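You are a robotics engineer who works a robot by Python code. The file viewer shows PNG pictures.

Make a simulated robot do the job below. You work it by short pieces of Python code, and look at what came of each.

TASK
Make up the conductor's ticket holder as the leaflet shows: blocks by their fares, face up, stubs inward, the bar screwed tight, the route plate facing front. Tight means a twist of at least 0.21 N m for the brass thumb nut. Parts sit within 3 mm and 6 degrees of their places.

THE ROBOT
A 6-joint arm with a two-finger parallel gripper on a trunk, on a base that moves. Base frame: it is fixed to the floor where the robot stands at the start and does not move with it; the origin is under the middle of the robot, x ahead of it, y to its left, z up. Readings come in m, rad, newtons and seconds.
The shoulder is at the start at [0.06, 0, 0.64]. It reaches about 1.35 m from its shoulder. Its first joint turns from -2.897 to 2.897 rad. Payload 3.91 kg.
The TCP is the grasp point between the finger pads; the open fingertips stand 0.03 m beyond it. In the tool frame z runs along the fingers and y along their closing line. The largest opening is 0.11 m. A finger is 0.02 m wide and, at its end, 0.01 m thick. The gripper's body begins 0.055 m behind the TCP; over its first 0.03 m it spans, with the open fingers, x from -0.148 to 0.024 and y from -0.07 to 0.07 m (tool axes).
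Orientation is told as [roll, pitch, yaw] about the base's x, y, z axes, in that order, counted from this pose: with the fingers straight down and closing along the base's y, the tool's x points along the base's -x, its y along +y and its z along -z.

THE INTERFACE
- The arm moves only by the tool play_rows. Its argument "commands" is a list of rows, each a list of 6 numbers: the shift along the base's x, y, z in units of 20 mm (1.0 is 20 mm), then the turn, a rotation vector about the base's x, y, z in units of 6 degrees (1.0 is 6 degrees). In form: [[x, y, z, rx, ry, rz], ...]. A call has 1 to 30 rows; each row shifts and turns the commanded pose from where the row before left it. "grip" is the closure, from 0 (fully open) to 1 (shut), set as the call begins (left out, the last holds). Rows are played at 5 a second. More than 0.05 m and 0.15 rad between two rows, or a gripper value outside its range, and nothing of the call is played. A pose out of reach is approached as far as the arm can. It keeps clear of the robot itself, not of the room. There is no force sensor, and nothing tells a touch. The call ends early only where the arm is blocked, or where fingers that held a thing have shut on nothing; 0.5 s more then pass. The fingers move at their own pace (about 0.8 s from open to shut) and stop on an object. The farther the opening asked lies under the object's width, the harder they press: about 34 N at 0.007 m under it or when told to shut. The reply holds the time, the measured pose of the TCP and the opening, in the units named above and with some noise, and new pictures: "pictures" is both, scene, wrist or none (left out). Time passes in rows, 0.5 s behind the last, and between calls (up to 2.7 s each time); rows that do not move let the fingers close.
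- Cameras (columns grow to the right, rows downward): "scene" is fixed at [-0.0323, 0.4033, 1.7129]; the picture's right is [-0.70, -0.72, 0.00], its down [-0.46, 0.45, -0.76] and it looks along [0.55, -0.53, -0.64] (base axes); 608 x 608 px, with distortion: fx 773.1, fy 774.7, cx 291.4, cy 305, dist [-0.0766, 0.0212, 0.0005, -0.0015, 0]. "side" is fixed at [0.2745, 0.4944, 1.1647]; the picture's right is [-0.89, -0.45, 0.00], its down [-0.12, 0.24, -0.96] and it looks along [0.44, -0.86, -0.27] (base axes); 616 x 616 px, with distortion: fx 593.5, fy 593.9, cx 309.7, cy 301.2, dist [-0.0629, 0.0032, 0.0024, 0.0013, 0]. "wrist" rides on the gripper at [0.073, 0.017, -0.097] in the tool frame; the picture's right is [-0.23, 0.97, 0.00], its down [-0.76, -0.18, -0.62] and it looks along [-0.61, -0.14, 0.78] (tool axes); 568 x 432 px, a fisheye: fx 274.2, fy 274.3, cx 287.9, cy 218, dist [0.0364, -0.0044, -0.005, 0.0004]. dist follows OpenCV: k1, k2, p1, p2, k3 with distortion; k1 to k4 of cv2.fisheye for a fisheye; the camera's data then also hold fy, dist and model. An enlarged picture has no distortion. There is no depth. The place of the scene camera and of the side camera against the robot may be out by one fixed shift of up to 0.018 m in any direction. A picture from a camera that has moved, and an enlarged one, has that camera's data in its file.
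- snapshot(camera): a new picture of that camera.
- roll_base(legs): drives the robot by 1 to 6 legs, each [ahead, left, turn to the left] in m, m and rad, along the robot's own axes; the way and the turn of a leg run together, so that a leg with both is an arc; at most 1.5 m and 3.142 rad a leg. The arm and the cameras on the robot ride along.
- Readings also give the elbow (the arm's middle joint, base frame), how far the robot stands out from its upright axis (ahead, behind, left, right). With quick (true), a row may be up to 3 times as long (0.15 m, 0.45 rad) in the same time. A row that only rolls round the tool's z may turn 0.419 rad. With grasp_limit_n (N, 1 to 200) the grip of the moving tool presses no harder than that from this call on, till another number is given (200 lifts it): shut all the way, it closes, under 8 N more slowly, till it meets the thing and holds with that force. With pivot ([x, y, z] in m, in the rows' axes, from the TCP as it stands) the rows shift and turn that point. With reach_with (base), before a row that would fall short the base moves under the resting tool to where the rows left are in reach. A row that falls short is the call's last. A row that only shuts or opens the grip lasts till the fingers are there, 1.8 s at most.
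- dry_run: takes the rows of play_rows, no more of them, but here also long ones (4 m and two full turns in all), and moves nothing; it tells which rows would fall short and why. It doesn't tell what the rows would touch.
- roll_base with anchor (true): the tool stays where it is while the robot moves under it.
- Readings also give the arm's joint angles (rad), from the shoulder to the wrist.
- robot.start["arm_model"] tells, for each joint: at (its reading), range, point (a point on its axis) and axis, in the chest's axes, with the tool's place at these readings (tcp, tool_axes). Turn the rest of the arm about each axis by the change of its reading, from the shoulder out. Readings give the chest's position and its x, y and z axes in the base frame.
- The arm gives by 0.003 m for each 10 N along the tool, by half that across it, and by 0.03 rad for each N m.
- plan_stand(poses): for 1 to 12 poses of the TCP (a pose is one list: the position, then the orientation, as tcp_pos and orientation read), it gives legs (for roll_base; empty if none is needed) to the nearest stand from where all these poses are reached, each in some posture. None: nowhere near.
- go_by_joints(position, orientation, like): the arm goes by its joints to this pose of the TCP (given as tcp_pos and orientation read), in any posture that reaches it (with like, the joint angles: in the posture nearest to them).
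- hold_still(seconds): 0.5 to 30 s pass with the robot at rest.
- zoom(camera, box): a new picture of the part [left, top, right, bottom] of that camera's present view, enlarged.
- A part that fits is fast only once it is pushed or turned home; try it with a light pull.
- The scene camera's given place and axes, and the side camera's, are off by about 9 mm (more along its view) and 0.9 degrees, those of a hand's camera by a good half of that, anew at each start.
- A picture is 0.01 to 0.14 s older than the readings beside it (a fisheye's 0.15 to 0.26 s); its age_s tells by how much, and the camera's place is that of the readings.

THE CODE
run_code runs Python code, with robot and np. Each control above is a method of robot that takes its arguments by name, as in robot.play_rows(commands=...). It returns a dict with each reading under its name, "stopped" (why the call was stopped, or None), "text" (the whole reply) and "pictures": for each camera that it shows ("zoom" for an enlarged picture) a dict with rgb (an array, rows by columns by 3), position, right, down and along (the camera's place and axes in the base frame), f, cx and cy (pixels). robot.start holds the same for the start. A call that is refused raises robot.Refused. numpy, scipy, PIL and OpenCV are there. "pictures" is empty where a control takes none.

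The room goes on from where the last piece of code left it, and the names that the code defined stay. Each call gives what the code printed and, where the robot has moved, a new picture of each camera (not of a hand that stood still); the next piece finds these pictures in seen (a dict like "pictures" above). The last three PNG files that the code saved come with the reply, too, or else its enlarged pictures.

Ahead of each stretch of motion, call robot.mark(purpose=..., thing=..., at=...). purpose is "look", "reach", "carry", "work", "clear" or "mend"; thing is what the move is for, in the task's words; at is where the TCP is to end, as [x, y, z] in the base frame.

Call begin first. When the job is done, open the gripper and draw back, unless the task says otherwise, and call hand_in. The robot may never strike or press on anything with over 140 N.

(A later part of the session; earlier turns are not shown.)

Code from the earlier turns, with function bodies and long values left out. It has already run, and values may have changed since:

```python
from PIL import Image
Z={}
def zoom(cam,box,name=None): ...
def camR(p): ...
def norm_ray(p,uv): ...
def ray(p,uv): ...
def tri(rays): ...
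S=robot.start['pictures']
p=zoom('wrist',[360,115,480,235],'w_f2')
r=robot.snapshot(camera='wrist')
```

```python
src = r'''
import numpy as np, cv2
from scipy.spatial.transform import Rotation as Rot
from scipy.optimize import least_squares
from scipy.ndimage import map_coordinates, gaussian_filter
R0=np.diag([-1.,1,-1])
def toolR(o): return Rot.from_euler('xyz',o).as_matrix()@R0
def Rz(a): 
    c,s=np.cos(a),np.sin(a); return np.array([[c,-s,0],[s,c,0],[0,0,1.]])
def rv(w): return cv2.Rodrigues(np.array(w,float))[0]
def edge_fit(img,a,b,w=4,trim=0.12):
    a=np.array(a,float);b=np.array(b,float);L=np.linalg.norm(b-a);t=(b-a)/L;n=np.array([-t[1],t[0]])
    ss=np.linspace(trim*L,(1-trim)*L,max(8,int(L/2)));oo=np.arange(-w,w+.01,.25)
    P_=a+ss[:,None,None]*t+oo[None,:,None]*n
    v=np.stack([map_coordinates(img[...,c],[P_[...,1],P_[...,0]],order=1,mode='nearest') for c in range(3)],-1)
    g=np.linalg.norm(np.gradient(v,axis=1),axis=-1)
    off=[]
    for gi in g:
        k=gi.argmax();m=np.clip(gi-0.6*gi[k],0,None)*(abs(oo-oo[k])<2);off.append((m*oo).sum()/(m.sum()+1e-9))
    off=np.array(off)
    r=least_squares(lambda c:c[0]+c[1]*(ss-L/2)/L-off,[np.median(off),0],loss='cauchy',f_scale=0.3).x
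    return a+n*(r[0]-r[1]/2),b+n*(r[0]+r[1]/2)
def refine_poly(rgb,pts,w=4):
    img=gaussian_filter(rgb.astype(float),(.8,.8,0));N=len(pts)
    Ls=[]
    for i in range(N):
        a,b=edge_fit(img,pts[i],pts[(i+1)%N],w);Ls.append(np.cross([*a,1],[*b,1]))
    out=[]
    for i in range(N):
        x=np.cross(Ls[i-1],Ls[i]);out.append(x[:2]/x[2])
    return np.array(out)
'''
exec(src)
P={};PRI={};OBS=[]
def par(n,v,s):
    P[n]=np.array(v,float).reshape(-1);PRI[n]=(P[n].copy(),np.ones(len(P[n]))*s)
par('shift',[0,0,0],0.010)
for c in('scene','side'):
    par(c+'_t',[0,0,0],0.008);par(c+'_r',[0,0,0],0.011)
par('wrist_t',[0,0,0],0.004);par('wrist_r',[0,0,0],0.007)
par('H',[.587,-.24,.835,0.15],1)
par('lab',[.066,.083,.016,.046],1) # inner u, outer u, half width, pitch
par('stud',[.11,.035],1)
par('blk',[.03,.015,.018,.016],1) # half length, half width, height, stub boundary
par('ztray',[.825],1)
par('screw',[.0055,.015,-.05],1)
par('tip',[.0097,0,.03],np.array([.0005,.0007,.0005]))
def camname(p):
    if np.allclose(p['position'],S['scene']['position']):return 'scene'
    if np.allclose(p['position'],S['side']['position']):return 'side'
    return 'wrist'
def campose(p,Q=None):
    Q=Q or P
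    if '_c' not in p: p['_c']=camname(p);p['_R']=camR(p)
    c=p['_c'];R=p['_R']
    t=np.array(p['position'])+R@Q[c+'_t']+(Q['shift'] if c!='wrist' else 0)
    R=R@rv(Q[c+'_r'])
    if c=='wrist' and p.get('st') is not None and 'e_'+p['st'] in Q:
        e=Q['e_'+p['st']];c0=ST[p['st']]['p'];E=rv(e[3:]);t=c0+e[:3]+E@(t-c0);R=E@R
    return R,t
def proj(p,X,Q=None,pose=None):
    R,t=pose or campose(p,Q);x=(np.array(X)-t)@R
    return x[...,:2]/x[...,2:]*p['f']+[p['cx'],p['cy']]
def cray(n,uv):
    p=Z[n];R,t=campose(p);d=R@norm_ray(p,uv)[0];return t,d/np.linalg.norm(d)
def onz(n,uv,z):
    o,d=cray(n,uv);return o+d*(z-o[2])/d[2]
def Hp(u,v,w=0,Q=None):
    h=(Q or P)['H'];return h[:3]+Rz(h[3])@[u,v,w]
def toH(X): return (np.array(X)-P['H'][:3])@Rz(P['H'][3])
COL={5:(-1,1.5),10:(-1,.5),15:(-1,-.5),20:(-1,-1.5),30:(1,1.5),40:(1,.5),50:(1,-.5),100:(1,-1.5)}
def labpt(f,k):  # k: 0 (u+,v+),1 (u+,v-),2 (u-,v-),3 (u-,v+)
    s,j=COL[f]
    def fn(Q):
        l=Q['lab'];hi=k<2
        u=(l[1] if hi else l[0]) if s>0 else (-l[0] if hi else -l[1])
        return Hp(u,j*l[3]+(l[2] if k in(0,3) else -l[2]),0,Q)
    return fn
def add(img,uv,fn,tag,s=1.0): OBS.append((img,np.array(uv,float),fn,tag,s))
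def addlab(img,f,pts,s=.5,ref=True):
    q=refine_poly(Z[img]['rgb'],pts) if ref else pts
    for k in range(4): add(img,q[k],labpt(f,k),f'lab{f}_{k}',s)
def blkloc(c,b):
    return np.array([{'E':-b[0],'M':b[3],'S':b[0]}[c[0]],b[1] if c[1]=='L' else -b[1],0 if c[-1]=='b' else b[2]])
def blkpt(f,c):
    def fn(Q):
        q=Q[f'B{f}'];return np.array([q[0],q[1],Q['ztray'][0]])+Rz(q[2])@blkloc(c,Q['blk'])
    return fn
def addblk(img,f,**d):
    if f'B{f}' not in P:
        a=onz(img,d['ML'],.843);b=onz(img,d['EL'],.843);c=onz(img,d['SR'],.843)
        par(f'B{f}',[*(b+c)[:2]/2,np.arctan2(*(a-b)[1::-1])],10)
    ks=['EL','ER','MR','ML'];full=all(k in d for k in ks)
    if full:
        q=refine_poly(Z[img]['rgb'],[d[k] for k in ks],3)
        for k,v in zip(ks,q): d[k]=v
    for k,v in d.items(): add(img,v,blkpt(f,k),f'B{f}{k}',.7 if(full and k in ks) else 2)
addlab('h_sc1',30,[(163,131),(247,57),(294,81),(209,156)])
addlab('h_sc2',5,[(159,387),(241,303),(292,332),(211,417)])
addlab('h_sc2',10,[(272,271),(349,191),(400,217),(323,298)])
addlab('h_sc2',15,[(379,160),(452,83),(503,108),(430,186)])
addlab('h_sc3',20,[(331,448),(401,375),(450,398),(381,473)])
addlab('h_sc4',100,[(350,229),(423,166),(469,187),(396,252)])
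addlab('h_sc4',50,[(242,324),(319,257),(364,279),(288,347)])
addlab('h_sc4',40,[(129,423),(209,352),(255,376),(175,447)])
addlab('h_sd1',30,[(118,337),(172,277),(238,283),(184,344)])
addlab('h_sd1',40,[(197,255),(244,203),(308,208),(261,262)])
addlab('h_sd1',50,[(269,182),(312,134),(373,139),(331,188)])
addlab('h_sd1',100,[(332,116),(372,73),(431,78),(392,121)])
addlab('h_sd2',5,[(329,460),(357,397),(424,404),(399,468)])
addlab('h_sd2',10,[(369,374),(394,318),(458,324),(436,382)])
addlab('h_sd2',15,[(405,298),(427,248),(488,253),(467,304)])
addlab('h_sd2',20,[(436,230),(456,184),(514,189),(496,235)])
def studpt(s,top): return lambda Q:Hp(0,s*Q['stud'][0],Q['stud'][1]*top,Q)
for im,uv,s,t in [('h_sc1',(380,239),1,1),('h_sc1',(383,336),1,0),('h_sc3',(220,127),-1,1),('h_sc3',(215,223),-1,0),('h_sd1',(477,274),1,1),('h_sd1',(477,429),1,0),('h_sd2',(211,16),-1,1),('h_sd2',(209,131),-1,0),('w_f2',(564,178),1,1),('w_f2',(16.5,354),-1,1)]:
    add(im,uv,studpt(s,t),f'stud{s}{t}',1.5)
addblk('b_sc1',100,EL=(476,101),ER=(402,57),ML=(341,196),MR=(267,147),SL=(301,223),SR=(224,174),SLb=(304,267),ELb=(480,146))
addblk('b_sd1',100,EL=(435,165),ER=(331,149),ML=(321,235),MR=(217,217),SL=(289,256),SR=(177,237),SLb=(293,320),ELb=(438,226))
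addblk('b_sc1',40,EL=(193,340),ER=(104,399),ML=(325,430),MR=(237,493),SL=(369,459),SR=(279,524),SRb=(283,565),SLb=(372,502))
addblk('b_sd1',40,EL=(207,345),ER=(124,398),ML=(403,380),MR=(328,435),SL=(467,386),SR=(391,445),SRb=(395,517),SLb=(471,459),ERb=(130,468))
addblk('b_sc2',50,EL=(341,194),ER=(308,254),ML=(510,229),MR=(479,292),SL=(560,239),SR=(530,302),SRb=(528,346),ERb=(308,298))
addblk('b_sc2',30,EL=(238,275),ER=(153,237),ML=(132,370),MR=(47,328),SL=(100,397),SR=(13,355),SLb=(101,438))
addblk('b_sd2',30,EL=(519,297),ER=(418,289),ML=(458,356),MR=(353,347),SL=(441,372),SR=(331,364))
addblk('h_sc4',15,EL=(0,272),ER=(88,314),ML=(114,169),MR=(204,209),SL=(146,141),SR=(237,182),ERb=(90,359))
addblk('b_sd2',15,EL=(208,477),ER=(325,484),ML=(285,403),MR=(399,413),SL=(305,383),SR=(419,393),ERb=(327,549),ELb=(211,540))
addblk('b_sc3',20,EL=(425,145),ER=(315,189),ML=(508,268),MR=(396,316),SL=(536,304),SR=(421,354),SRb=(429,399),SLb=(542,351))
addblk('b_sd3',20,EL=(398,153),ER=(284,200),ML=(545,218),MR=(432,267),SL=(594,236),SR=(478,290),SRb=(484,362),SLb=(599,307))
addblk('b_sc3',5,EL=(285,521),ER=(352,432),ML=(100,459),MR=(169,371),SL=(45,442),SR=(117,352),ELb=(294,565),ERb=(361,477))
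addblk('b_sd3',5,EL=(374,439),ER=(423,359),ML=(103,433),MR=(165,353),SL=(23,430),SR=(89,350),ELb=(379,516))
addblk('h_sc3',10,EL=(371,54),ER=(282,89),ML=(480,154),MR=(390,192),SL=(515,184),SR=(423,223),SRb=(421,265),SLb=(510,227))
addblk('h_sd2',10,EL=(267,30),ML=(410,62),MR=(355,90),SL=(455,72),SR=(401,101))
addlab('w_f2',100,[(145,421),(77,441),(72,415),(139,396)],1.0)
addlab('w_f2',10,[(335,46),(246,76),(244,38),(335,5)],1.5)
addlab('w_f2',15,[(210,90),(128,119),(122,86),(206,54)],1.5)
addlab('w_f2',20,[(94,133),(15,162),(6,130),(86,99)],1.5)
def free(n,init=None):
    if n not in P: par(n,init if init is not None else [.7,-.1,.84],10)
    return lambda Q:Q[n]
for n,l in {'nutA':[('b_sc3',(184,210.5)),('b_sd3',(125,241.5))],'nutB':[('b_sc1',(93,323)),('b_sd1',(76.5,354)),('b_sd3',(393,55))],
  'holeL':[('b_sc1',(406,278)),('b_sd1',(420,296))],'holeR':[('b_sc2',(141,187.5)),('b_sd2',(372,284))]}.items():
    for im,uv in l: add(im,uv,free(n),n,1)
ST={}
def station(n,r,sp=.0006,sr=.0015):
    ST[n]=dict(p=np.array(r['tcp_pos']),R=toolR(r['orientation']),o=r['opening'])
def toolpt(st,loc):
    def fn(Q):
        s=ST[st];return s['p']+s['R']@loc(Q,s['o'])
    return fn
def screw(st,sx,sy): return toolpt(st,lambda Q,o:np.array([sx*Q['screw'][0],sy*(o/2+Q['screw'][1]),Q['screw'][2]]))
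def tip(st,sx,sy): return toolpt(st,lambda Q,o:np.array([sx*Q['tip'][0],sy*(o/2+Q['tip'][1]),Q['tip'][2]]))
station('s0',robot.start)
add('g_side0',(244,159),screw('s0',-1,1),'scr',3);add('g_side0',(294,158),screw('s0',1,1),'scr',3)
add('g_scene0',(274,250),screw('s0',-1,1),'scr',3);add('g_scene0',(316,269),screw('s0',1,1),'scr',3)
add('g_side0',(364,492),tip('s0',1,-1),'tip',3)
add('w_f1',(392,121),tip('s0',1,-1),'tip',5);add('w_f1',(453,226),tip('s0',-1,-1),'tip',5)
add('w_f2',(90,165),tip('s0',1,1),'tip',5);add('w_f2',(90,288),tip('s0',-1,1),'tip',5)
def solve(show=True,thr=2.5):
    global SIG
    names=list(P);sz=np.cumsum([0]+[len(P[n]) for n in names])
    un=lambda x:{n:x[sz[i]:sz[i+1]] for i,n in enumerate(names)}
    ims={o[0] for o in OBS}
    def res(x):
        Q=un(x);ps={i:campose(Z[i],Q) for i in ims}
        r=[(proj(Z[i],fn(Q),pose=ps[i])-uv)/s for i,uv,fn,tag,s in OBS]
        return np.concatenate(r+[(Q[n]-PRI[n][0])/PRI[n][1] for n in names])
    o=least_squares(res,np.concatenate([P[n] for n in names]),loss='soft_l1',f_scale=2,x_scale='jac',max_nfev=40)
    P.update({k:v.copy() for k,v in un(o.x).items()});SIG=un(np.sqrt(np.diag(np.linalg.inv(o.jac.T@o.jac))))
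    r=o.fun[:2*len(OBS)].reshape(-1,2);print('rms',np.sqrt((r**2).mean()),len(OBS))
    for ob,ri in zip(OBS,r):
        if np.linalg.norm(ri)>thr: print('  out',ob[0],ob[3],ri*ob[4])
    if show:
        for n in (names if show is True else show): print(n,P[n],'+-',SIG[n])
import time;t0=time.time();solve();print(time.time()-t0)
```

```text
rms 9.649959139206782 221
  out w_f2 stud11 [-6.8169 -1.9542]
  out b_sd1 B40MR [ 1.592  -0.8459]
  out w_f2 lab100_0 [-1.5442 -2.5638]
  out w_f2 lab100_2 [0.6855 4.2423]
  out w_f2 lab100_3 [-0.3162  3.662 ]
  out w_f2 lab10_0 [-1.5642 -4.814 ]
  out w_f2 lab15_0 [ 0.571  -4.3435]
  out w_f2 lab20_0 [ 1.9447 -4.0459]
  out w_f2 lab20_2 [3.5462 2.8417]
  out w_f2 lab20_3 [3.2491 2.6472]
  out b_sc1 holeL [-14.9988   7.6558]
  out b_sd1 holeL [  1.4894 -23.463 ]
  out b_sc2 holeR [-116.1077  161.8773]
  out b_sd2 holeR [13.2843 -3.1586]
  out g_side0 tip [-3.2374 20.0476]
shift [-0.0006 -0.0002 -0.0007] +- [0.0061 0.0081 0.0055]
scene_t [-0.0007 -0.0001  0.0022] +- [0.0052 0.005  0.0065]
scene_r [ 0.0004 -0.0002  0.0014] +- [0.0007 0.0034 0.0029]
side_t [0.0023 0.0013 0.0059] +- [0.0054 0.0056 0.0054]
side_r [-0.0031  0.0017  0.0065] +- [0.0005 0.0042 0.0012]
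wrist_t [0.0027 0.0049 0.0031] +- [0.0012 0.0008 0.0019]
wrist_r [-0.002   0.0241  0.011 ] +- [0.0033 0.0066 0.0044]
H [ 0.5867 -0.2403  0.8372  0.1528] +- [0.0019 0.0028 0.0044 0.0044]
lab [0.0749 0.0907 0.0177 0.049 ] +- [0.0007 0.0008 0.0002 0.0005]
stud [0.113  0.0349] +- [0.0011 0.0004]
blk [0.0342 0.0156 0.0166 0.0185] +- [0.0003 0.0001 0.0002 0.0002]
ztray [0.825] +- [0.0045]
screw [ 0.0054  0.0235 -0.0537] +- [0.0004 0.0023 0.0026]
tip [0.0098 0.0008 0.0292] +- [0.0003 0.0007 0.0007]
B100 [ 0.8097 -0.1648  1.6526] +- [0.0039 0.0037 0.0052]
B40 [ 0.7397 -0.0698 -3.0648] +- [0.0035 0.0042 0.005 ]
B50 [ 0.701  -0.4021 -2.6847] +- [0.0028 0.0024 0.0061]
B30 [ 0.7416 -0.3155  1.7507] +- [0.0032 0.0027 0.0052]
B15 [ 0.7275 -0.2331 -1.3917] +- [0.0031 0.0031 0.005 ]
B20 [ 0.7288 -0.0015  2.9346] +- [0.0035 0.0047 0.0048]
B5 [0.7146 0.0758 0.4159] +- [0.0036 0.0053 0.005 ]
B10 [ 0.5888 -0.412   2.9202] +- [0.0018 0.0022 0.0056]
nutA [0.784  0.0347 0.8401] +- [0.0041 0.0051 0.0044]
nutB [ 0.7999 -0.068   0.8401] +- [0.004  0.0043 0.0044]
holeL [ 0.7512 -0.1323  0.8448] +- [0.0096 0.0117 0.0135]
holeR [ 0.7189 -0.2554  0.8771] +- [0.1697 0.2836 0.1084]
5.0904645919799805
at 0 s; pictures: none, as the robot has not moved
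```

```python
def T(*l):
    X,e=tri([cray(i,uv) for i,uv in l]);return X,np.round(np.array(e)*1000,2)
def reinit(n):
    X,_=T(*[(o[0],o[1]) for o in OBS if o[3]==n]);par(n,X,10)
for n in('holeL','holeR'):reinit(n)
OBS[:]=[(i,uv,fn,tag,(3 if(i=='w_f2' and tag.startswith('lab')) else s)) for i,uv,fn,tag,s in OBS]
solve()
print('bar',T(('b_sc1',(332,291)),('b_sd1',(340,315))),T(('b_sc1',(400,331)),('b_sd1',(434,328))),T(('b_sc1',(401,349)),('b_sd1',(435,356))))
print('barR',T(('b_sc2',(144,147)),('b_sd2',(354,265))),T(('b_sc2',(207,178)),('b_sd2',(433,272))))
for n,a,b in [('slot outer BL',(61,390),(116,229)),('FL',(102,412),(174,235)),('BR',(286,199),(262,92)),('FR',(326,219),(313,98)),('in BL',(83,389),(141,224)),('in FL',(98,397),(163,226)),('in BR',(290,212),(272,99)),('in FR',(305,219),(291,101))]:
    X,e=T(('h_sc4',a),('h_sd1',b));print(n,X,e,toH(X))
print('stripA',[T(('b_sc3',a),('b_sd3',b)) for a,b in [((212,268),(176,287)),((236,249),(201,268)),((398,348),(440,307))]])
print('stripB',[onz('b_sc1',a,.835) for a in [(181,328),(203,311),(363,400),(342,419)]])
zoom('scene',[15,365,115,465],'t_sc1')
zoom('side',[5,400,108,503],'t_sd1')
zoom('scene',[215,220,315,320],'p_sc1');
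```

```text
rms 0.5801538939068808 221
shift [-0.0035 -0.0018 -0.0051] +- [0.006  0.0079 0.0055]
scene_t [-0.0016  0.0015 -0.0026] +- [0.0052 0.0051 0.0064]
scene_r [ 0.0033  0.0002 -0.0016] +- [0.0006 0.0031 0.0026]
side_t [0.0031 0.0027 0.0044] +- [0.0054 0.0055 0.0053]
side_r [-0.0038 -0.0029  0.0053] +- [0.0005 0.0037 0.0011]
wrist_t [0.0055 0.0034 0.0053] +- [0.0009 0.0007 0.0016]
wrist_r [-0.007   0.0022 -0.0024] +- [0.0026 0.0047 0.0034]
H [ 0.5894 -0.2475  0.8275  0.1562] +- [0.0017 0.0024 0.0028 0.0039]
lab [0.0758 0.0918 0.0179 0.0496] +- [0.0007 0.0008 0.0002 0.0004]
stud [0.1142 0.0352] +- [0.001  0.0004]
blk [0.0346 0.0158 0.0168 0.0187] +- [0.0003 0.0001 0.0002 0.0002]
ztray [0.815] +- [0.0029]
screw [ 0.0055  0.0168 -0.0485] +- [0.0003 0.0019 0.0011]
tip [0.0096 0.0004 0.03  ] +- [0.0003 0.0006 0.0005]
B100 [ 0.8151 -0.1708  1.6567] +- [0.0037 0.0032 0.0046]
B40 [ 0.7437 -0.0747 -3.0616] +- [0.0032 0.0038 0.0046]
B50 [ 0.7061 -0.4118 -2.6821] +- [0.0027 0.0017 0.0057]
B30 [ 0.7469 -0.3238  1.755 ] +- [0.003  0.0021 0.0047]
B15 [ 0.7321 -0.2402 -1.3877] +- [0.0029 0.0026 0.0046]
B20 [ 0.7324 -0.0056  2.9381] +- [0.0032 0.0044 0.0044]
B5 [0.7176 0.0726 0.4188] +- [0.0033 0.005  0.0045]
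B10 [ 0.5925 -0.4221  2.9219] +- [0.0017 0.0015 0.0052]
nutA [0.788  0.0312 0.8303] +- [0.0038 0.0047 0.0028]
nutB [ 0.8048 -0.0728  0.8301] +- [0.0038 0.004  0.0028]
holeL [ 0.7668 -0.1511  0.822 ] +- [0.0034 0.0033 0.0029]
holeR [ 0.7975 -0.3773  0.8221] +- [0.0035 0.0021 0.0029]
bar (array([ 0.7769, -0.1328,  0.822 ]), array([0.05, 0.05])) (array([ 0.7513, -0.1362,  0.8221]), array([0.23, 0.23])) (array([ 0.7517, -0.1363,  0.8148]), array([0.08, 0.08]))
barR (array([ 0.813 , -0.393 ,  0.8211]), array([0.24, 0.24])) (array([ 0.7867, -0.3952,  0.8222]), array([0.07, 0.07]))
slot outer BL [ 0.6898 -0.1818  0.8346] [0.02 0.02] [0.1094 0.0493 0.007 ]
FL [ 0.675  -0.1837  0.8351] [0.12 0.12] [0.0945 0.0497 0.0076]
BR [ 0.7046 -0.2796  0.835 ] [0.1 0.1] [ 0.1089 -0.0496  0.0074]
FR [ 0.6906 -0.282   0.8348] [0.13 0.13] [ 0.0947 -0.0498  0.0072]
in BL [ 0.6854 -0.186   0.8352] [0.04 0.04] [0.1044 0.0459 0.0076]
in FL [ 0.6798 -0.1866  0.8355] [0.17 0.17] [0.0988 0.0462 0.008 ]
in BR [ 0.7001 -0.2769  0.8346] [0.08 0.08] [ 0.1048 -0.0462  0.0071]
in FR [ 0.6949 -0.2779  0.8346] [0.1 0.1] [ 0.0996 -0.0464  0.007 ]
stripA [(array([0.7693, 0.0355, 0.8257]), array([0.09, 0.09])), (array([0.7701, 0.0274, 0.8263]), array([0.15, 0.15])), (array([0.7124, 0.0169, 0.8255]), array([0.23, 0.23]))]
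stripB [array([ 0.7819, -0.0862,  0.835 ]), array([ 0.7832, -0.0946,  0.835 ]), array([ 0.7253, -0.1044,  0.835 ]), array([ 0.7235, -0.0958,  0.835 ])]
at 0 s; pictures: t_sc1.png, t_sd1.png, p_sc1.png
```

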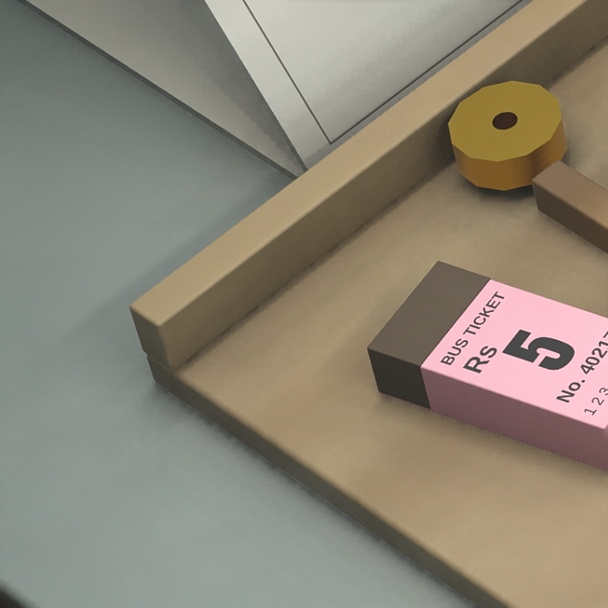

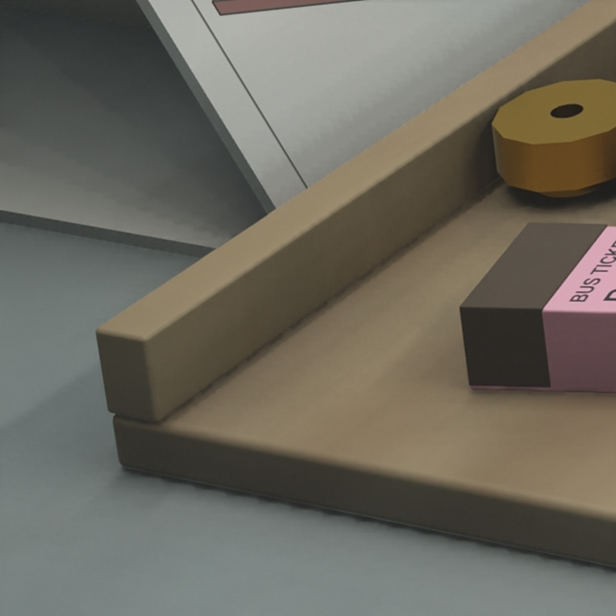

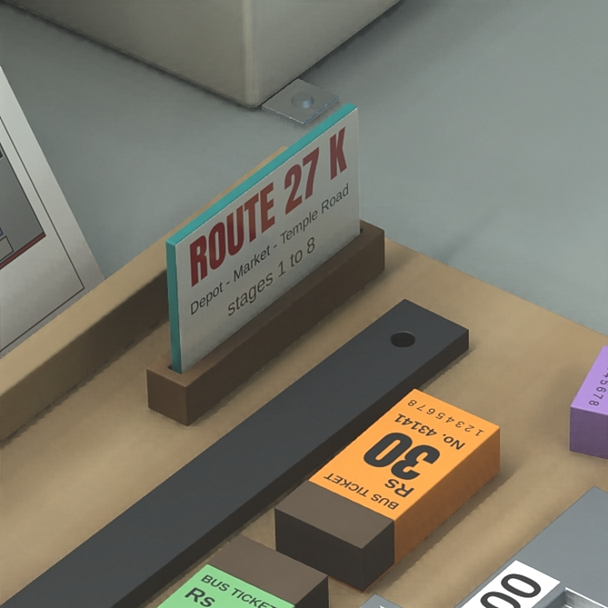

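```python
def feat():
    F={}
    w0,e=T(('t_sc1',(159,325)),('t_sd1',(146,339)));F['w0']=w0
    F['w1']=onz('b_sc1',(480,0),w0[2]);F['w1b']=onz('b_sd1',(530,0),w0[2])
    F['w2']=onz('t_sc1',(585,0),w0[2])
    F['stripA']=np.array([T(('b_sc3',a),('b_sd3',b))[0] for a,b in [((212,268),(176,287)),((236,249),(201,268)),((398,348),(440,307))]])
    F['stripA']=np.r_[F['stripA'],[F['stripA'][0]+F['stripA'][2]-F['stripA'][1]]]
    zs=F['stripA'][:,2].mean()
    F['stripB']=np.array([onz('b_sc1',a,zs) for a in [(181,328),(203,311),(363,400),(342,419)]])
    zb=P['holeL'][2]
    F['bar']=np.array([onz('b_sc1',(332,291),zb),onz('b_sc1',(400,331),zb),onz('b_sc2',(207,178),zb),onz('b_sc2',(144,147),zb)])
    F['plate']=np.array([T(('p_sc1',a),('b_sd2',b))[0] for a,b in [((166,240),(151,151)),((175,244),(162,152)),((358,106),(286,74)),((350,102),(276,73))]])
    F['slot']=np.array([Hp(.1095,.05,.0075),Hp(.0947,.05,.0075),Hp(.0947,-.05,.0075),Hp(.1095,-.05,.0075)])
    return F
F=feat()
for k,v in F.items():print(k,v)
print('wall floor line',onz('t_sc1',(169,369),P['ztray'][0]),onz('t_sc1',(440,168),P['ztray'][0]),onz('b_sc1',(155,287),P['ztray'][0]),onz('b_sc1',(500,4),P['ztray'][0]),onz('p_sc1',(2,441),P['ztray'][0]))
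print('leaflet',T(('leaf',(400,14)),('leaf2',(339,27))),T(('leaf',(213,364)),('leaf2',(168,325))),T(('leaf',(398,241)),('leaf2',(366,245))))
print('box',tri([ray(S['scene'],(255,205)),ray(S['side'],(223,264))]))
def plan(extra=[],name='plan'):
    sc=1500;W=1000;Hh=750;im=np.full((Hh,W,3),255,np.uint8)
    px=lambda X:np.stack([(0.16-np.array(X)[...,1])*sc,(0.93-np.array(X)[...,0])*sc],-1).round().astype(np.int32)
    def pl(X,c,cl=True):cv2.polylines(im,[px(X)],cl,c,1,cv2.LINE_AA)
    for f in COL:
        pl([blkpt(f,c)(P) for c in('EL','ER','SR','SL')],(0,0,0));pl([blkpt(f,c)(P) for c in('ML','MR')],(0,0,0))
        cv2.putText(im,str(f),tuple(px(P[f'B{f}'])-[12,0]),0,.5,(0,0,0))
        s,j=COL[f];pl([Hp(s*u,j*P['lab'][3]+v) for u,v in[(.002,.017),(.074,.017),(.074,-.017),(.002,-.017)]],(100,100,100))
    for k in('stripA','stripB','bar','plate','slot'):pl(F[k],(120,60,0))
    pl([F['w0'],F['w0']+(F['w1']-F['w0'])*1.4],(120,60,0))
    a=np.linspace(0,6.283,13)
    for n in('nutA','nutB'):pl(P[n][:2]+.016*np.c_[np.cos(a),np.sin(a)],(200,150,0))
    for x,y,yaw,o in extra:
        for s in(1,-1):pl([np.array([x,y,0])+Rz(yaw)@[u,s*(o/2+v),0] for u,v in[(.01,0),(.01,.01),(-.01,.01),(-.01,0)]],(255,0,0))
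    Image.fromarray(im).save(name+'.png')
plan([(*P[f'B{f}'],.042) for f in COL])
```

```text
w0 [0.7861 0.1345 0.8316]
w1 [ 0.8383 -0.2372  0.8316]
w1b [ 0.8602 -0.3323  0.8316]
w2 [ 0.8102 -0.0093  0.8316]
stripA [[0.7693 0.0355 0.8257]
 [0.7701 0.0274 0.8263]
 [0.7124 0.0169 0.8255]
 [0.7116 0.025  0.8249]]
stripB [[ 0.7906 -0.0915  0.8256]
 [ 0.792  -0.1     0.8256]
 [ 0.7335 -0.1098  0.8256]
 [ 0.7316 -0.1012  0.8256]]
bar [[ 0.777  -0.1328  0.822 ]
 [ 0.7511 -0.1363  0.822 ]
 [ 0.787  -0.3953  0.822 ]
 [ 0.8119 -0.3922  0.822 ]]
plate [[ 0.8296 -0.3115  0.8768]
 [ 0.8263 -0.3122  0.8767]
 [ 0.8398 -0.3992  0.8773]
 [ 0.8432 -0.3989  0.8773]]
slot [[ 0.6897 -0.1811  0.835 ]
 [ 0.6751 -0.1834  0.835 ]
 [ 0.6907 -0.2822  0.835 ]
 [ 0.7053 -0.2799  0.835 ]]
wall floor line [0.7867 0.1352 0.815 ] [0.7992 0.0469 0.815 ] [ 0.8193 -0.1023  0.815 ] [ 0.8493 -0.2525  0.815 ] [ 0.8518 -0.262   0.815 ]
leaflet (array([ 1.0391, -0.3158,  1.0645]), array([0.43, 0.43])) (array([ 0.9098, -0.0257,  0.9251]), array([0.07, 0.07])) (array([ 0.9465, -0.2263,  0.9233]), array([0.7, 0.7]))
box (array([ 0.8937, -0.3903,  0.9347]), [np.float64(0.008068734895598381), np.float64(0.008068734895598343)])
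at 0 s; pictures: plan.png
```

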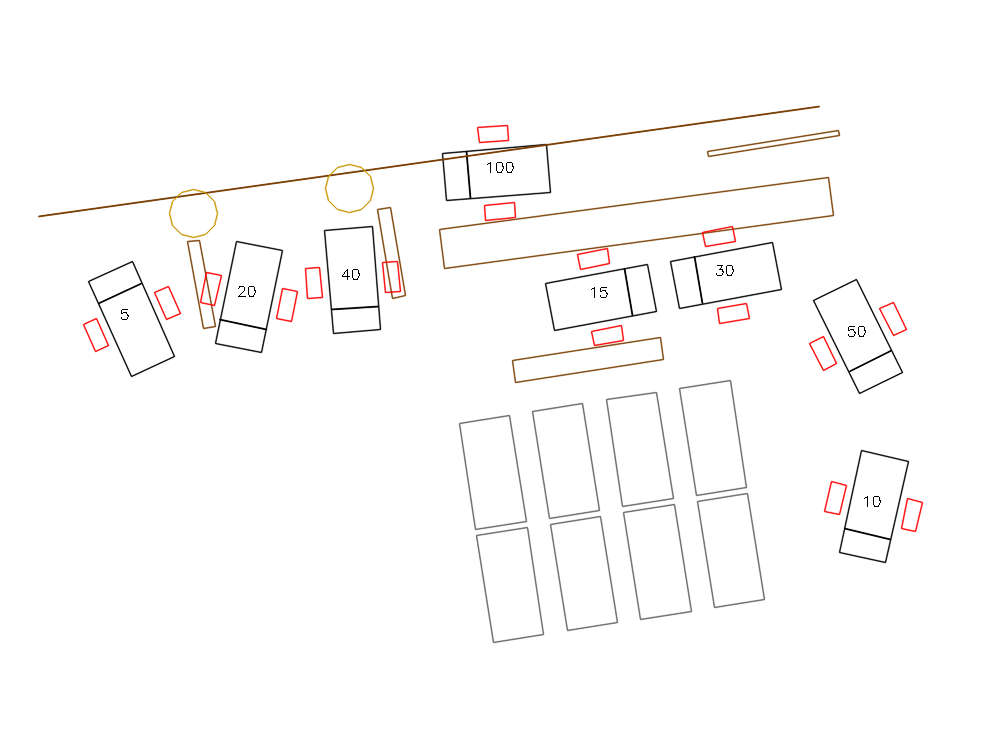

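```python
CMD=dict(p=np.array(robot.start['tcp_pos'],float),R=np.eye(3),yaw=0.0)
LOG=[(robot.start,S['wrist'])]
def path(wps,blend=0.03,vmax=0.04,wmax=0.14,acc=0.014,vend=None):
    """wps: list of [x,y,z,yaw]; rounded corners, smooth speed; gives poses per row"""
    K=vmax/wmax
    W=np.array([[*CMD['p'],CMD['yaw']]]+[list(w) for w in wps],float);W[:,3]*=K
    nrm=lambda d:np.maximum(np.linalg.norm(d[...,:3],axis=-1),abs(d[...,3]))
    bl=np.ones(len(W))*blend if np.isscalar(blend) else np.r_[0,blend,0]
    pts=[W[0]]
    for i in range(1,len(W)-1):
        a,b,c=W[i-1:i+2];la,lc=nrm(a-b),nrm(c-b)
        p0=b+(a-b)*min(bl[i]/max(la,1e-9),.5);p1=b+(c-b)*min(bl[i]/max(lc,1e-9),.5)
        for t in np.linspace(0,1,15):pts.append((1-t)**2*p0+2*t*(1-t)*b+t*t*p1)
    pts.append(W[-1]);pts=np.array(pts)
    s=np.r_[0,np.cumsum(nrm(np.diff(pts,axis=0)))];L=s[-1]
    dec=vend or acc
    for n in range(1,400):
        k=np.arange(n);v=np.minimum(np.minimum((k+.6)*acc,(n-k-.5)*dec),vmax)
        if v.sum()>=L:break
    ss=np.cumsum(v)/v.sum()*L
    out=np.stack([np.interp(ss,s,pts[:,j]) for j in range(4)],1);out[:,3]/=K
    return out
def torows(poses):
    d=np.diff(np.r_[[[*CMD['p'],CMD['yaw']]],poses],axis=0)
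    return [[*(x[:3]/.02),0.,0.,x[3]/np.radians(6)] for x in d]
def play(rows,**kw):
    global last
    rows=[[float(v) for v in r] for r in rows]
    for i in range(0,len(rows),30):
        ch=rows[i:i+30]
        last=robot.play_rows(commands=ch,pictures='wrist',**kw)
        a=np.sum(ch,0);CMD['p']=CMD['p']+a[:3]*.02;CMD['yaw']+=a[5]*np.radians(6)
        LOG.append((last,last['pictures']['wrist']))
        if last['stopped']:print('STOPPED',last['text']);break
    print('t',last['t'],'rows',len(rows),'cmd',CMD['p'],round(CMD['yaw'],4),'tcp',last['tcp_pos'],last['orientation'],'open',last['opening'],'j6',last['joint angles'][-1])
    return last
def move(wps,kw={},**k): return play(torows(path(wps,**k)),**kw)
G=lambda o:float(1-o/.11)
b=P['B50']
robot.mark(purpose='reach',thing='ticket block Rs 50',at=[float(b[0]),float(b[1]),0.853])
r=move([[.55,-.433,1.03,.22]],dict(grip=G(.05)))
print(r['text'])
print({a:b for a,b in r['pictures']['wrist'].items() if a!='rgb'})
```

```text
t 2.9 rows 8 cmd [ 0.55  -0.433  1.03 ] 0.22 tcp [0.5495, -0.4326, 1.0317] [-0.001, 0.005, 0.215] open 0.0504 j6 -0.939
t: 2.9
tcp_pos: [0.5495, -0.4326, 1.0317]
orientation: [-0.001, 0.005, 0.215]
opening: 0.0504
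joint angles: [0.724, 0.091, 0.0, 1.541, -0.002, 1.51, -0.939]
elbow: [0.1357, -0.0658, 1.2272]
joints allow a turn about the tool's z of: [3.84, -1.92]
robot x, y, heading: [-0.001, 0.0003, 0.002]
stands out: [0.696, 0.305, 0.305, 0.492]
chest position: [0.0611, -0.0012, 0.6389]
chest axes: [[1.0, 0.0, -0.0028], [0.0, 1.0, 0.0016], [0.0028, -0.0016, 1.0]]
{'position': array([ 0.473 , -0.4298,  1.1294]), 'right': array([ 0.0152,  0.9999, -0.0004]), 'down': array([ 0.7828, -0.0116,  0.6222]), 'along': array([ 0.6221, -0.0098, -0.7829]), 'f': 274.2, 'cx': 287.9, 'cy': 218.0, 'fy': 274.3, 'dist': array([ 0.0364, -0.0044, -0.005 ,  0.0004]), 'model': 'fisheye', 'age_s': 0.211}
at 3 s; pictures: scene, wrist, side
```

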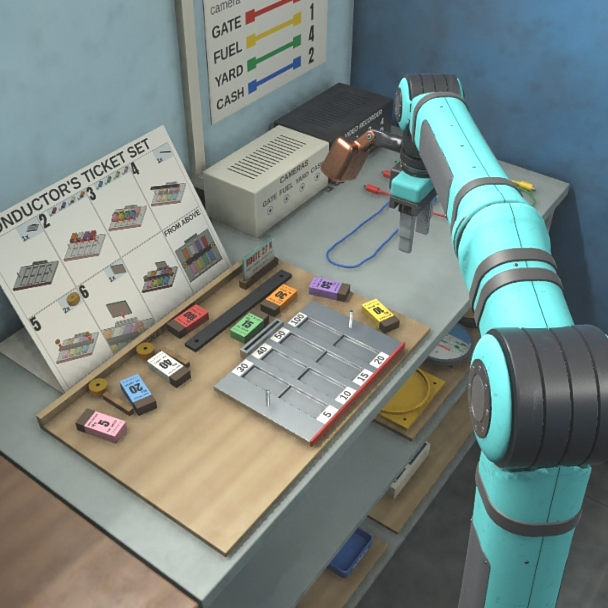

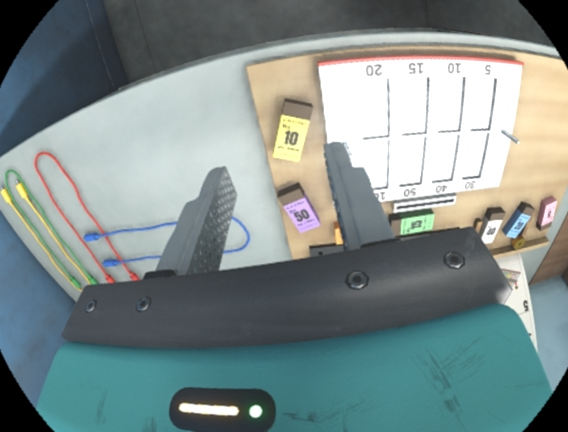

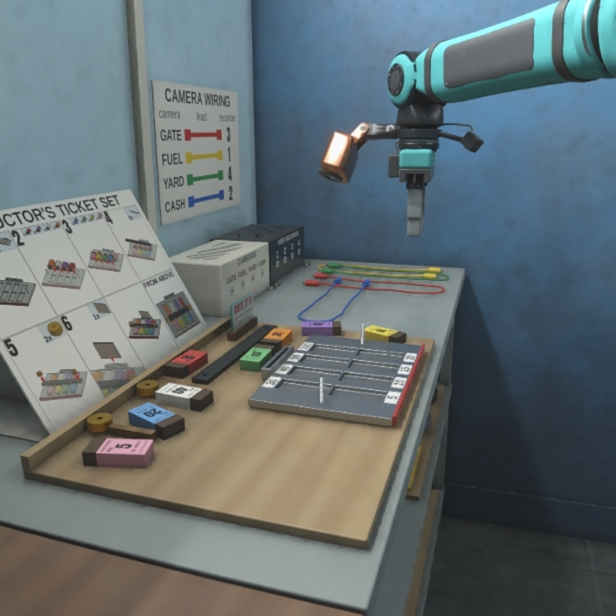

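```python
def full_px(p,X):
    R,t=campose(p);x=((np.array(X)-t)@R).reshape(1,1,3)
    K=np.array([[p['f'],0,p['cx']],[0,p['fy'],p['cy']],[0,0,1]])
    if p['model']=='fisheye':return cv2.fisheye.projectPoints(x,np.zeros(3),np.zeros(3),K,np.array(p['dist'],float))[0].ravel()
    return cv2.projectPoints(x,np.zeros(3),np.zeros(3),K,np.array(p['dist'],float))[0].ravel()
def look(cam,X,size=100,name=None,save=True):
    p=S[cam] if cam!='wrist' else robot.snapshot(camera='wrist')['pictures']['wrist']
    h,w=p['rgb'].shape[:2];c=full_px(p,X)
    l=int(np.clip(c[0]-size/2,0,w-size));t=int(np.clip(c[1]-size/2,0,h-size))
    q=zoom(cam,[l,t,l+size,t+size],name if save else None)
    if name:Z[name]=q
    return q
w=robot.snapshot(camera='wrist')['pictures']['wrist']
print({a:b for a,b in w.items() if a!='rgb'})
for r_,p_ in LOG:
    Rt=toolR(r_['orientation']);print((p_['position']-np.array(r_['tcp_pos']))@Rt,Rot.from_matrix(Rt.T@camR(p_)).as_rotvec())
look('side',CMD['p']+[0,0,.02],103,'g_side1');look('scene',CMD['p']+[0,0,.02],100,'g_scene1');
zoom('wrist',[205,90,355,240],'w1a');
```

```text
{'position': array([ 0.473 , -0.4298,  1.1294]), 'right': array([ 0.0152,  0.9999, -0.0004]), 'down': array([ 0.7828, -0.0116,  0.6222]), 'along': array([ 0.6221, -0.0098, -0.7829]), 'f': 274.2, 'cx': 287.9, 'cy': 218.0, 'fy': 274.3, 'dist': array([ 0.0364, -0.0044, -0.005 ,  0.0004]), 'model': 'fisheye', 'age_s': 0.211}
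[ 0.0744  0.0164 -0.0976] [-0.4811 -0.6018  1.7263]
[ 0.0746  0.019  -0.0973] [-0.4819 -0.6049  1.7243]
at 3 s; pictures: g_side1.png, g_scene1.png, w1a.png
```

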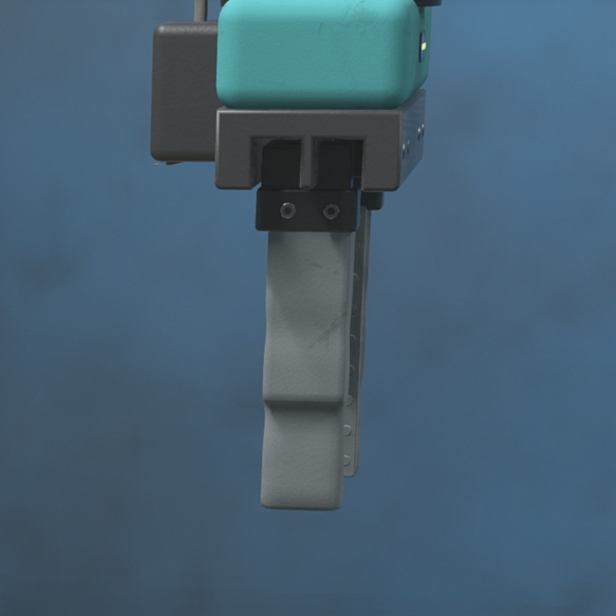

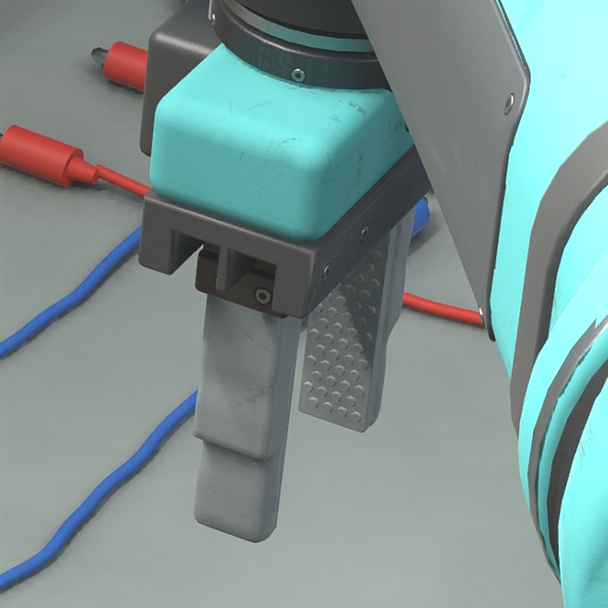

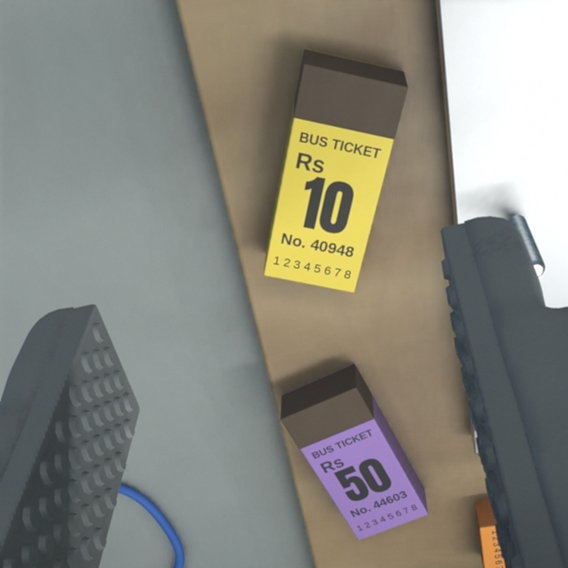

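```python
zoom('wrist',[345,55,525,235],'w1b');zoom('wrist',[465,170,565,270],'w1c');zoom('wrist',[375,160,470,255],'w1d');
```

```text
at 3 s; pictures: w1b.png, w1c.png, w1d.png
```

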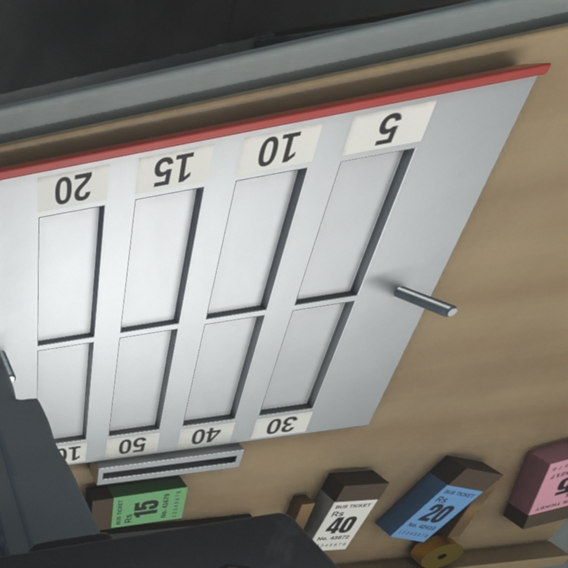

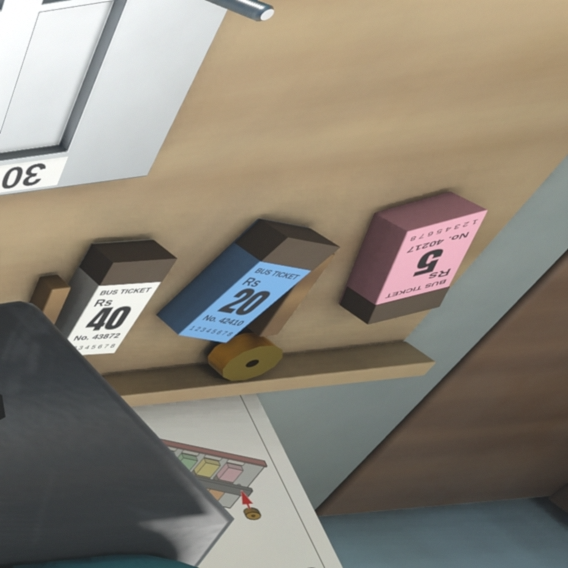

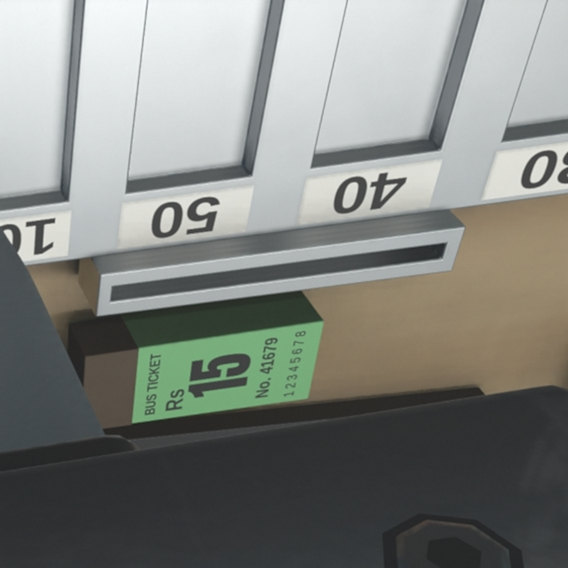

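```python
Rm0=Rot.from_rotvec([-0.4815,-0.6033,1.7253]).as_matrix();tm0=np.array([.073,.017,-.097])
def stpose(st,Q=None):
    Q=Q or P;s=ST[st];e=Q['e_'+st];return rv(e[3:])@s['R'],s['p']+e[:3]
def station(n,r=None):
    global CUR
    r=r or last
    ST[n]=dict(p=np.array(r['tcp_pos']),R=toolR(r['orientation']),o=r['opening'],r=r,cmd=(CMD['p'].copy(),CMD['yaw']))
    par('e_'+n,np.zeros(6),np.array([.0008]*3+[.002]*3));CUR=n
def campose(p,Q=None):
    Q=Q or P
    if '_c' not in p: p['_c']=camname(p);p['_R']=camR(p)
    c=p['_c'];R=p['_R']
    if c=='wrist':
        Rt,pt=stpose(p.setdefault('st',CUR),Q)
        return Rt@Rm0@rv(Q['wrist_r']),pt+Rt@(tm0+Rm0@Q['wrist_t'])
    return R@rv(Q[c+'_r']),np.array(p['position'])+R@Q[c+'_t']+Q['shift']
def toolpt(st,loc):
    def fn(Q):
        R,p=stpose(st,Q);return p+R@loc(Q,ST[st]['o'])
    return fn
def zoom(cam,box,name=None):
    p=robot.zoom(camera=cam,box=[int(v) for v in box])['pictures']['zoom'];p['st']=CUR
    if name: Image.fromarray(p['rgb']).save(name+'.png'); Z[name]=p
    return p
station('s0',robot.start);ST['s0']['cmd']=(np.array(robot.start['tcp_pos']),0.);station('s1',last)
for n in('h_w0','w_f1','w_f2'):Z[n]['st']='s0'
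for n in('w1a','w1b','w1c','w1d'):Z[n]['st']='s1'
OBS[:]=[o for o in OBS if o[3] not in('scr','tip')]
add('g_side0',(244,159),screw('s0',-1,1),'scr',1);add('g_side0',(294,158),screw('s0',1,1),'scr',1)
add('g_scene0',(274,250),screw('s0',-1,1),'scr',1);add('g_scene0',(316,269),screw('s0',1,1),'scr',1)
add('g_side0',(364,492),tip('s0',1,-1),'tip',2)
add('w_f1',(392,121),tip('s0',1,-1),'tip',4);add('w_f1',(453,226),tip('s0',-1,-1),'tip',4)
add('w_f2',(90,165),tip('s0',1,1),'tip',4);add('w_f2',(90,288),tip('s0',-1,1),'tip',4)
add('g_side1',(288,210.5),screw('s1',-1,1),'scr',1);add('g_side1',(331.5,211.5),screw('s1',1,1),'scr',1)
add('g_scene1',(264,296),screw('s1',1,1),'scr',1)
add('g_side1',(356,477),tip('s1',1,-1),'tip',2)
add('g_scene1',(363,433),tip('s1',1,-1),'tip',2);add('g_scene1',(299,410),tip('s1',-1,-1),'tip',2)
add('w1a',(94,304),tip('s1',1,-1),'tip',4);add('w1a',(140,410),tip('s1',-1,-1),'tip',4);add('w1a',(442,228),tip('s1',1,1),'tip',4)
addblk('w1a',10,EL=(264,275),ER=(354,292),ML=(294,118),MR=(394,139),SL=(303,65),SR=(407,87))
addblk('w1a',50,EL=(359,539),ER=(428,514),ML=(301,448),MR=(374,419),SL=(283,420),SR=(358,388))
addblk('w1c',5,EL=(487,209),ER=(408,231),ML=(450,286),MR=(376,305))
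addblk('w1c',20,EL=(180,335),ER=(227,342),ML=(256,262),MR=(310,271))
add('w1c',(252,363),free('nutA'),'nutA',1);add('w1c',(267,14),studpt(1,1),'stud11',1.5);add('w1b',(452,311),studpt(1,1),'stud11',1.5)
addblk('w1d',15,EL=(308,398),ER=(323,321),ML=(132,423),MR=(138,348))
addlab('w1d',50,[(245,232),(119,249),(122,203),(254,185)],1.5)
addlab('w1d',40,[(430,207),(299,224),(306,179),(443,159)],1.5)
def slotpt(k):
    def fn(Q):
        s=Q['slot'];u=s[0]+(s[1] if k[0]=='B' else -s[1]);return Hp(u,s[2] if k[1]=='L' else -s[2],s[3],Q)
    return fn
par('slot',[.102,.0074,.05,.0075],1)
for k,a,b,c in [('BL',(61,390),(116,229),(451,270)),('FL',(102,412),(174,235),(465,226)),('BR',(286,199),(262,92),(97,316)),('FR',(326,219),(313,98),(101,274))]:
    add('h_sc4',a,slotpt(k),'slot'+k,1.5);add('h_sd1',b,slotpt(k),'slot'+k,1.5);add('w1d',c,slotpt(k),'slot'+k,2)
solve()
def stcheck():
    for n,s in ST.items():
        R,p=stpose(n);w=s['r']['pictures']['wrist'];Rc=camR(w)@Rm0.T;pc=w['position']-Rc@tm0
        print(n,'fit-cmd',(p-s['cmd'][0])*1e3,'read-cmd',(s['p']-s['cmd'][0])*1e3,'cam-cmd',(pc-s['cmd'][0])*1e3)
stcheck()
print(robot.dry_run(commands=[[0,0,0,0,0,0]]))
```

```text
rms 0.5817365161562903 277
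shift [-0.004   0.0015 -0.0034] +- [0.0056 0.0061 0.0053]
scene_t [-0.0013  0.0007 -0.0052] +- [0.0051 0.0051 0.0057]
scene_r [ 0.0031  0.0003 -0.0008] +- [0.0005 0.0023 0.0018]
side_t [0.0016 0.0041 0.0037] +- [0.0051 0.0052 0.0052]
side_r [-0.004  -0.0023  0.0055] +- [0.0004 0.0027 0.0008]
wrist_t [0.005  0.0028 0.0041] +- [0.0004 0.0005 0.0009]
wrist_r [-0.0066  0.0008 -0.0027] +- [0.0019 0.0021 0.0023]
H [ 0.5913 -0.2475  0.8257  0.1554] +- [0.001  0.0012 0.0015 0.0028]
lab [0.0763 0.0924 0.018  0.0499] +- [0.0004 0.0005 0.0001 0.0003]
stud [0.1149 0.0354] +- [0.0006 0.0003]
blk [0.0348 0.0159 0.0169 0.0189] +- [0.0002 0.0001 0.0002 0.0001]
ztray [0.813] +- [0.0015]
screw [ 0.0055  0.0164 -0.0487] +- [0.0001 0.0006 0.0007]
tip [0.0097 0.0005 0.03  ] +- [0.0002 0.0003 0.0005]
B100 [ 0.8186 -0.1705  1.6561] +- [0.002  0.0017 0.0038]
B40 [ 0.7469 -0.0737 -3.0624] +- [0.0018 0.002  0.0038]
B50 [ 0.7086 -0.4128 -2.6845] +- [0.0013 0.0009 0.0042]
B30 [ 0.7498 -0.3243  1.7544] +- [0.0015 0.0011 0.0039]
B15 [ 0.7351 -0.2402 -1.3874] +- [0.0015 0.0013 0.0036]
B20 [ 0.7355 -0.0041  2.9375] +- [0.0018 0.0024 0.0034]
B5 [0.7208 0.0745 0.4171] +- [0.0019 0.0027 0.0035]
B10 [ 0.5943 -0.423   2.9212] +- [0.0009 0.0007 0.0038]
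nutA [0.7914 0.0329 0.8286] +- [0.0021 0.0026 0.0015]
nutB [ 0.8084 -0.0718  0.8283] +- [0.0021 0.0022 0.0015]
holeL [ 0.77   -0.1505  0.8201] +- [0.0018 0.0018 0.0016]
holeR [ 0.8007 -0.3782  0.8202] +- [0.0019 0.0013 0.0016]
e_s0 [ 0.0006 -0.0003  0.0003  0.0007  0.0004 -0.0007] +- [0.0007 0.0006 0.0007 0.0015 0.0015 0.0016]
e_s1 [-0.0005  0.0003 -0.0003 -0.0004 -0.0012  0.0003] +- [0.0007 0.0006 0.0007 0.0015 0.0015 0.0016]
slot [0.1025 0.0074 0.0498 0.0074] +- [0.0005 0.0002 0.0003 0.0002]
s0 fit-cmd [ 0.5756 -0.3086  0.2917] read-cmd [0. 0. 0.] cam-cmd [-1.4934 -0.5578  0.4725]
s1 fit-cmd [-1.0456  0.6982  1.4307] read-cmd [-0.5  0.4  1.7] cam-cmd [-2.3701  1.9254  2.1593]
{'stopped': None, 'text': 'every row is in reach', 'every row is in reach': '', 'pictures': {}}
at 3 s; pictures: scene, wrist, side
```

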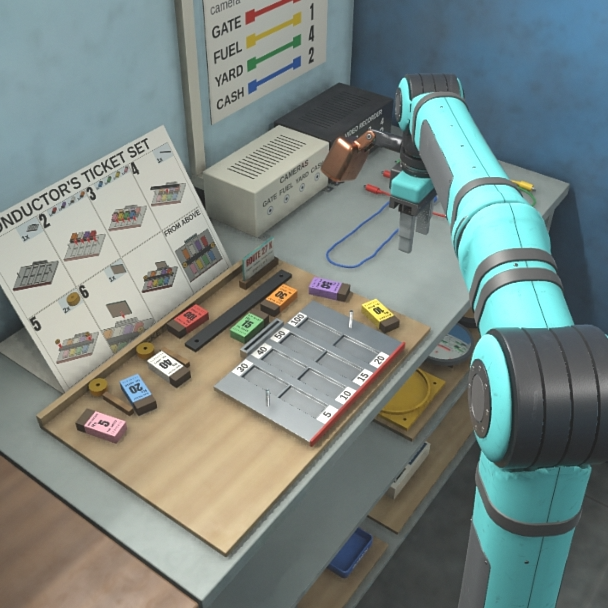

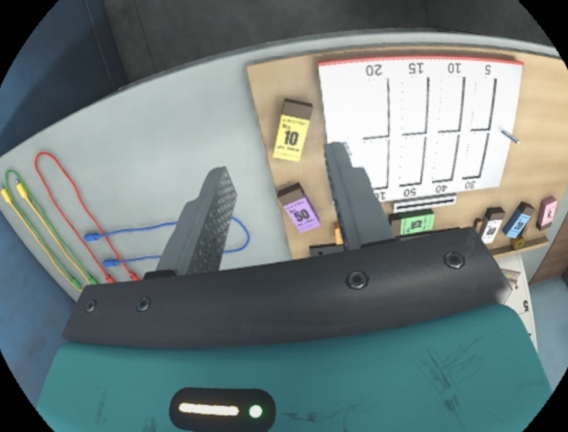

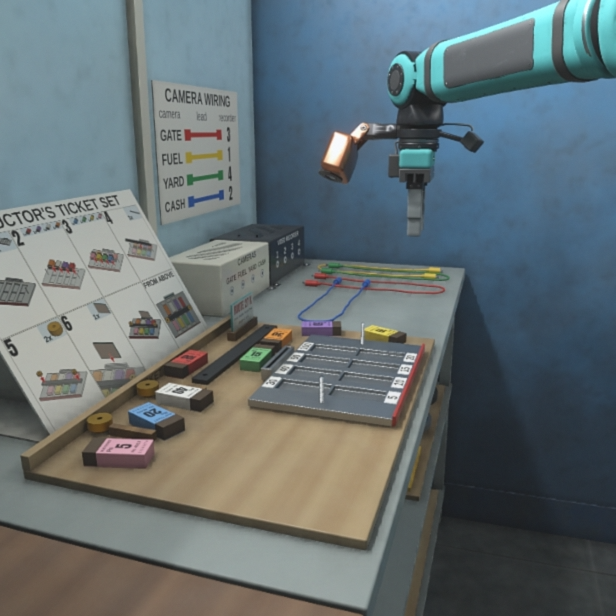

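```python
zh=P['H'][2]
print('pocket30',[toH(onz('h_sc1',a,zh)) for a in [(218,161),(300,89),(513,204),(432,280)]])
print('pocket20',[toH(onz('h_sc3',a,zh)) for a in [(103,334),(174,268),(391,373),(323,445)]])
print('pocket10',[toH(onz('h_sc2',a,zh)) for a in [(42,145),(118,74),(340,190),(264,266)]])
print('depth',toH(T(('h_sc1',(300,105)),('h_sd1',(249,308)))[0]),toH(T(('h_sc1',(300,89)),('h_sd1',(248,288)))[0]))
print('depth',toH(T(('h_sc2',(118,90)),('h_sd2',(107,307)))[0]),toH(T(('h_sc2',(118,74)),('h_sd2',(107,287)))[0]))
zoom('scene',[195,120,335,260],'x1');zoom('side',[165,215,295,345],'x2');
```

```text
pocket30 [array([0.0731, 0.0925, 0.    ]), array([0.073 , 0.0582, 0.    ]), array([0.0011, 0.058 , 0.    ]), array([0.0014, 0.0923, 0.    ])]
pocket20 [array([-0.0017, -0.0571,  0.    ]), array([-0.0021, -0.0916, -0.    ]), array([-0.074 , -0.0919,  0.    ]), array([-0.0743, -0.0567, -0.    ])]
pocket10 [array([-0.0022,  0.0423,  0.    ]), array([-0.0026,  0.0085,  0.    ]), array([-0.0745,  0.0084,  0.    ]), array([-0.074 ,  0.0427,  0.    ])]
depth [ 0.0725  0.0593 -0.0047] [ 0.0732  0.0581 -0.0001]
depth [-0.0022  0.0083 -0.006 ] [-0.0019  0.0079 -0.0005]
at 3 s; pictures: x1.png, x2.png
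```

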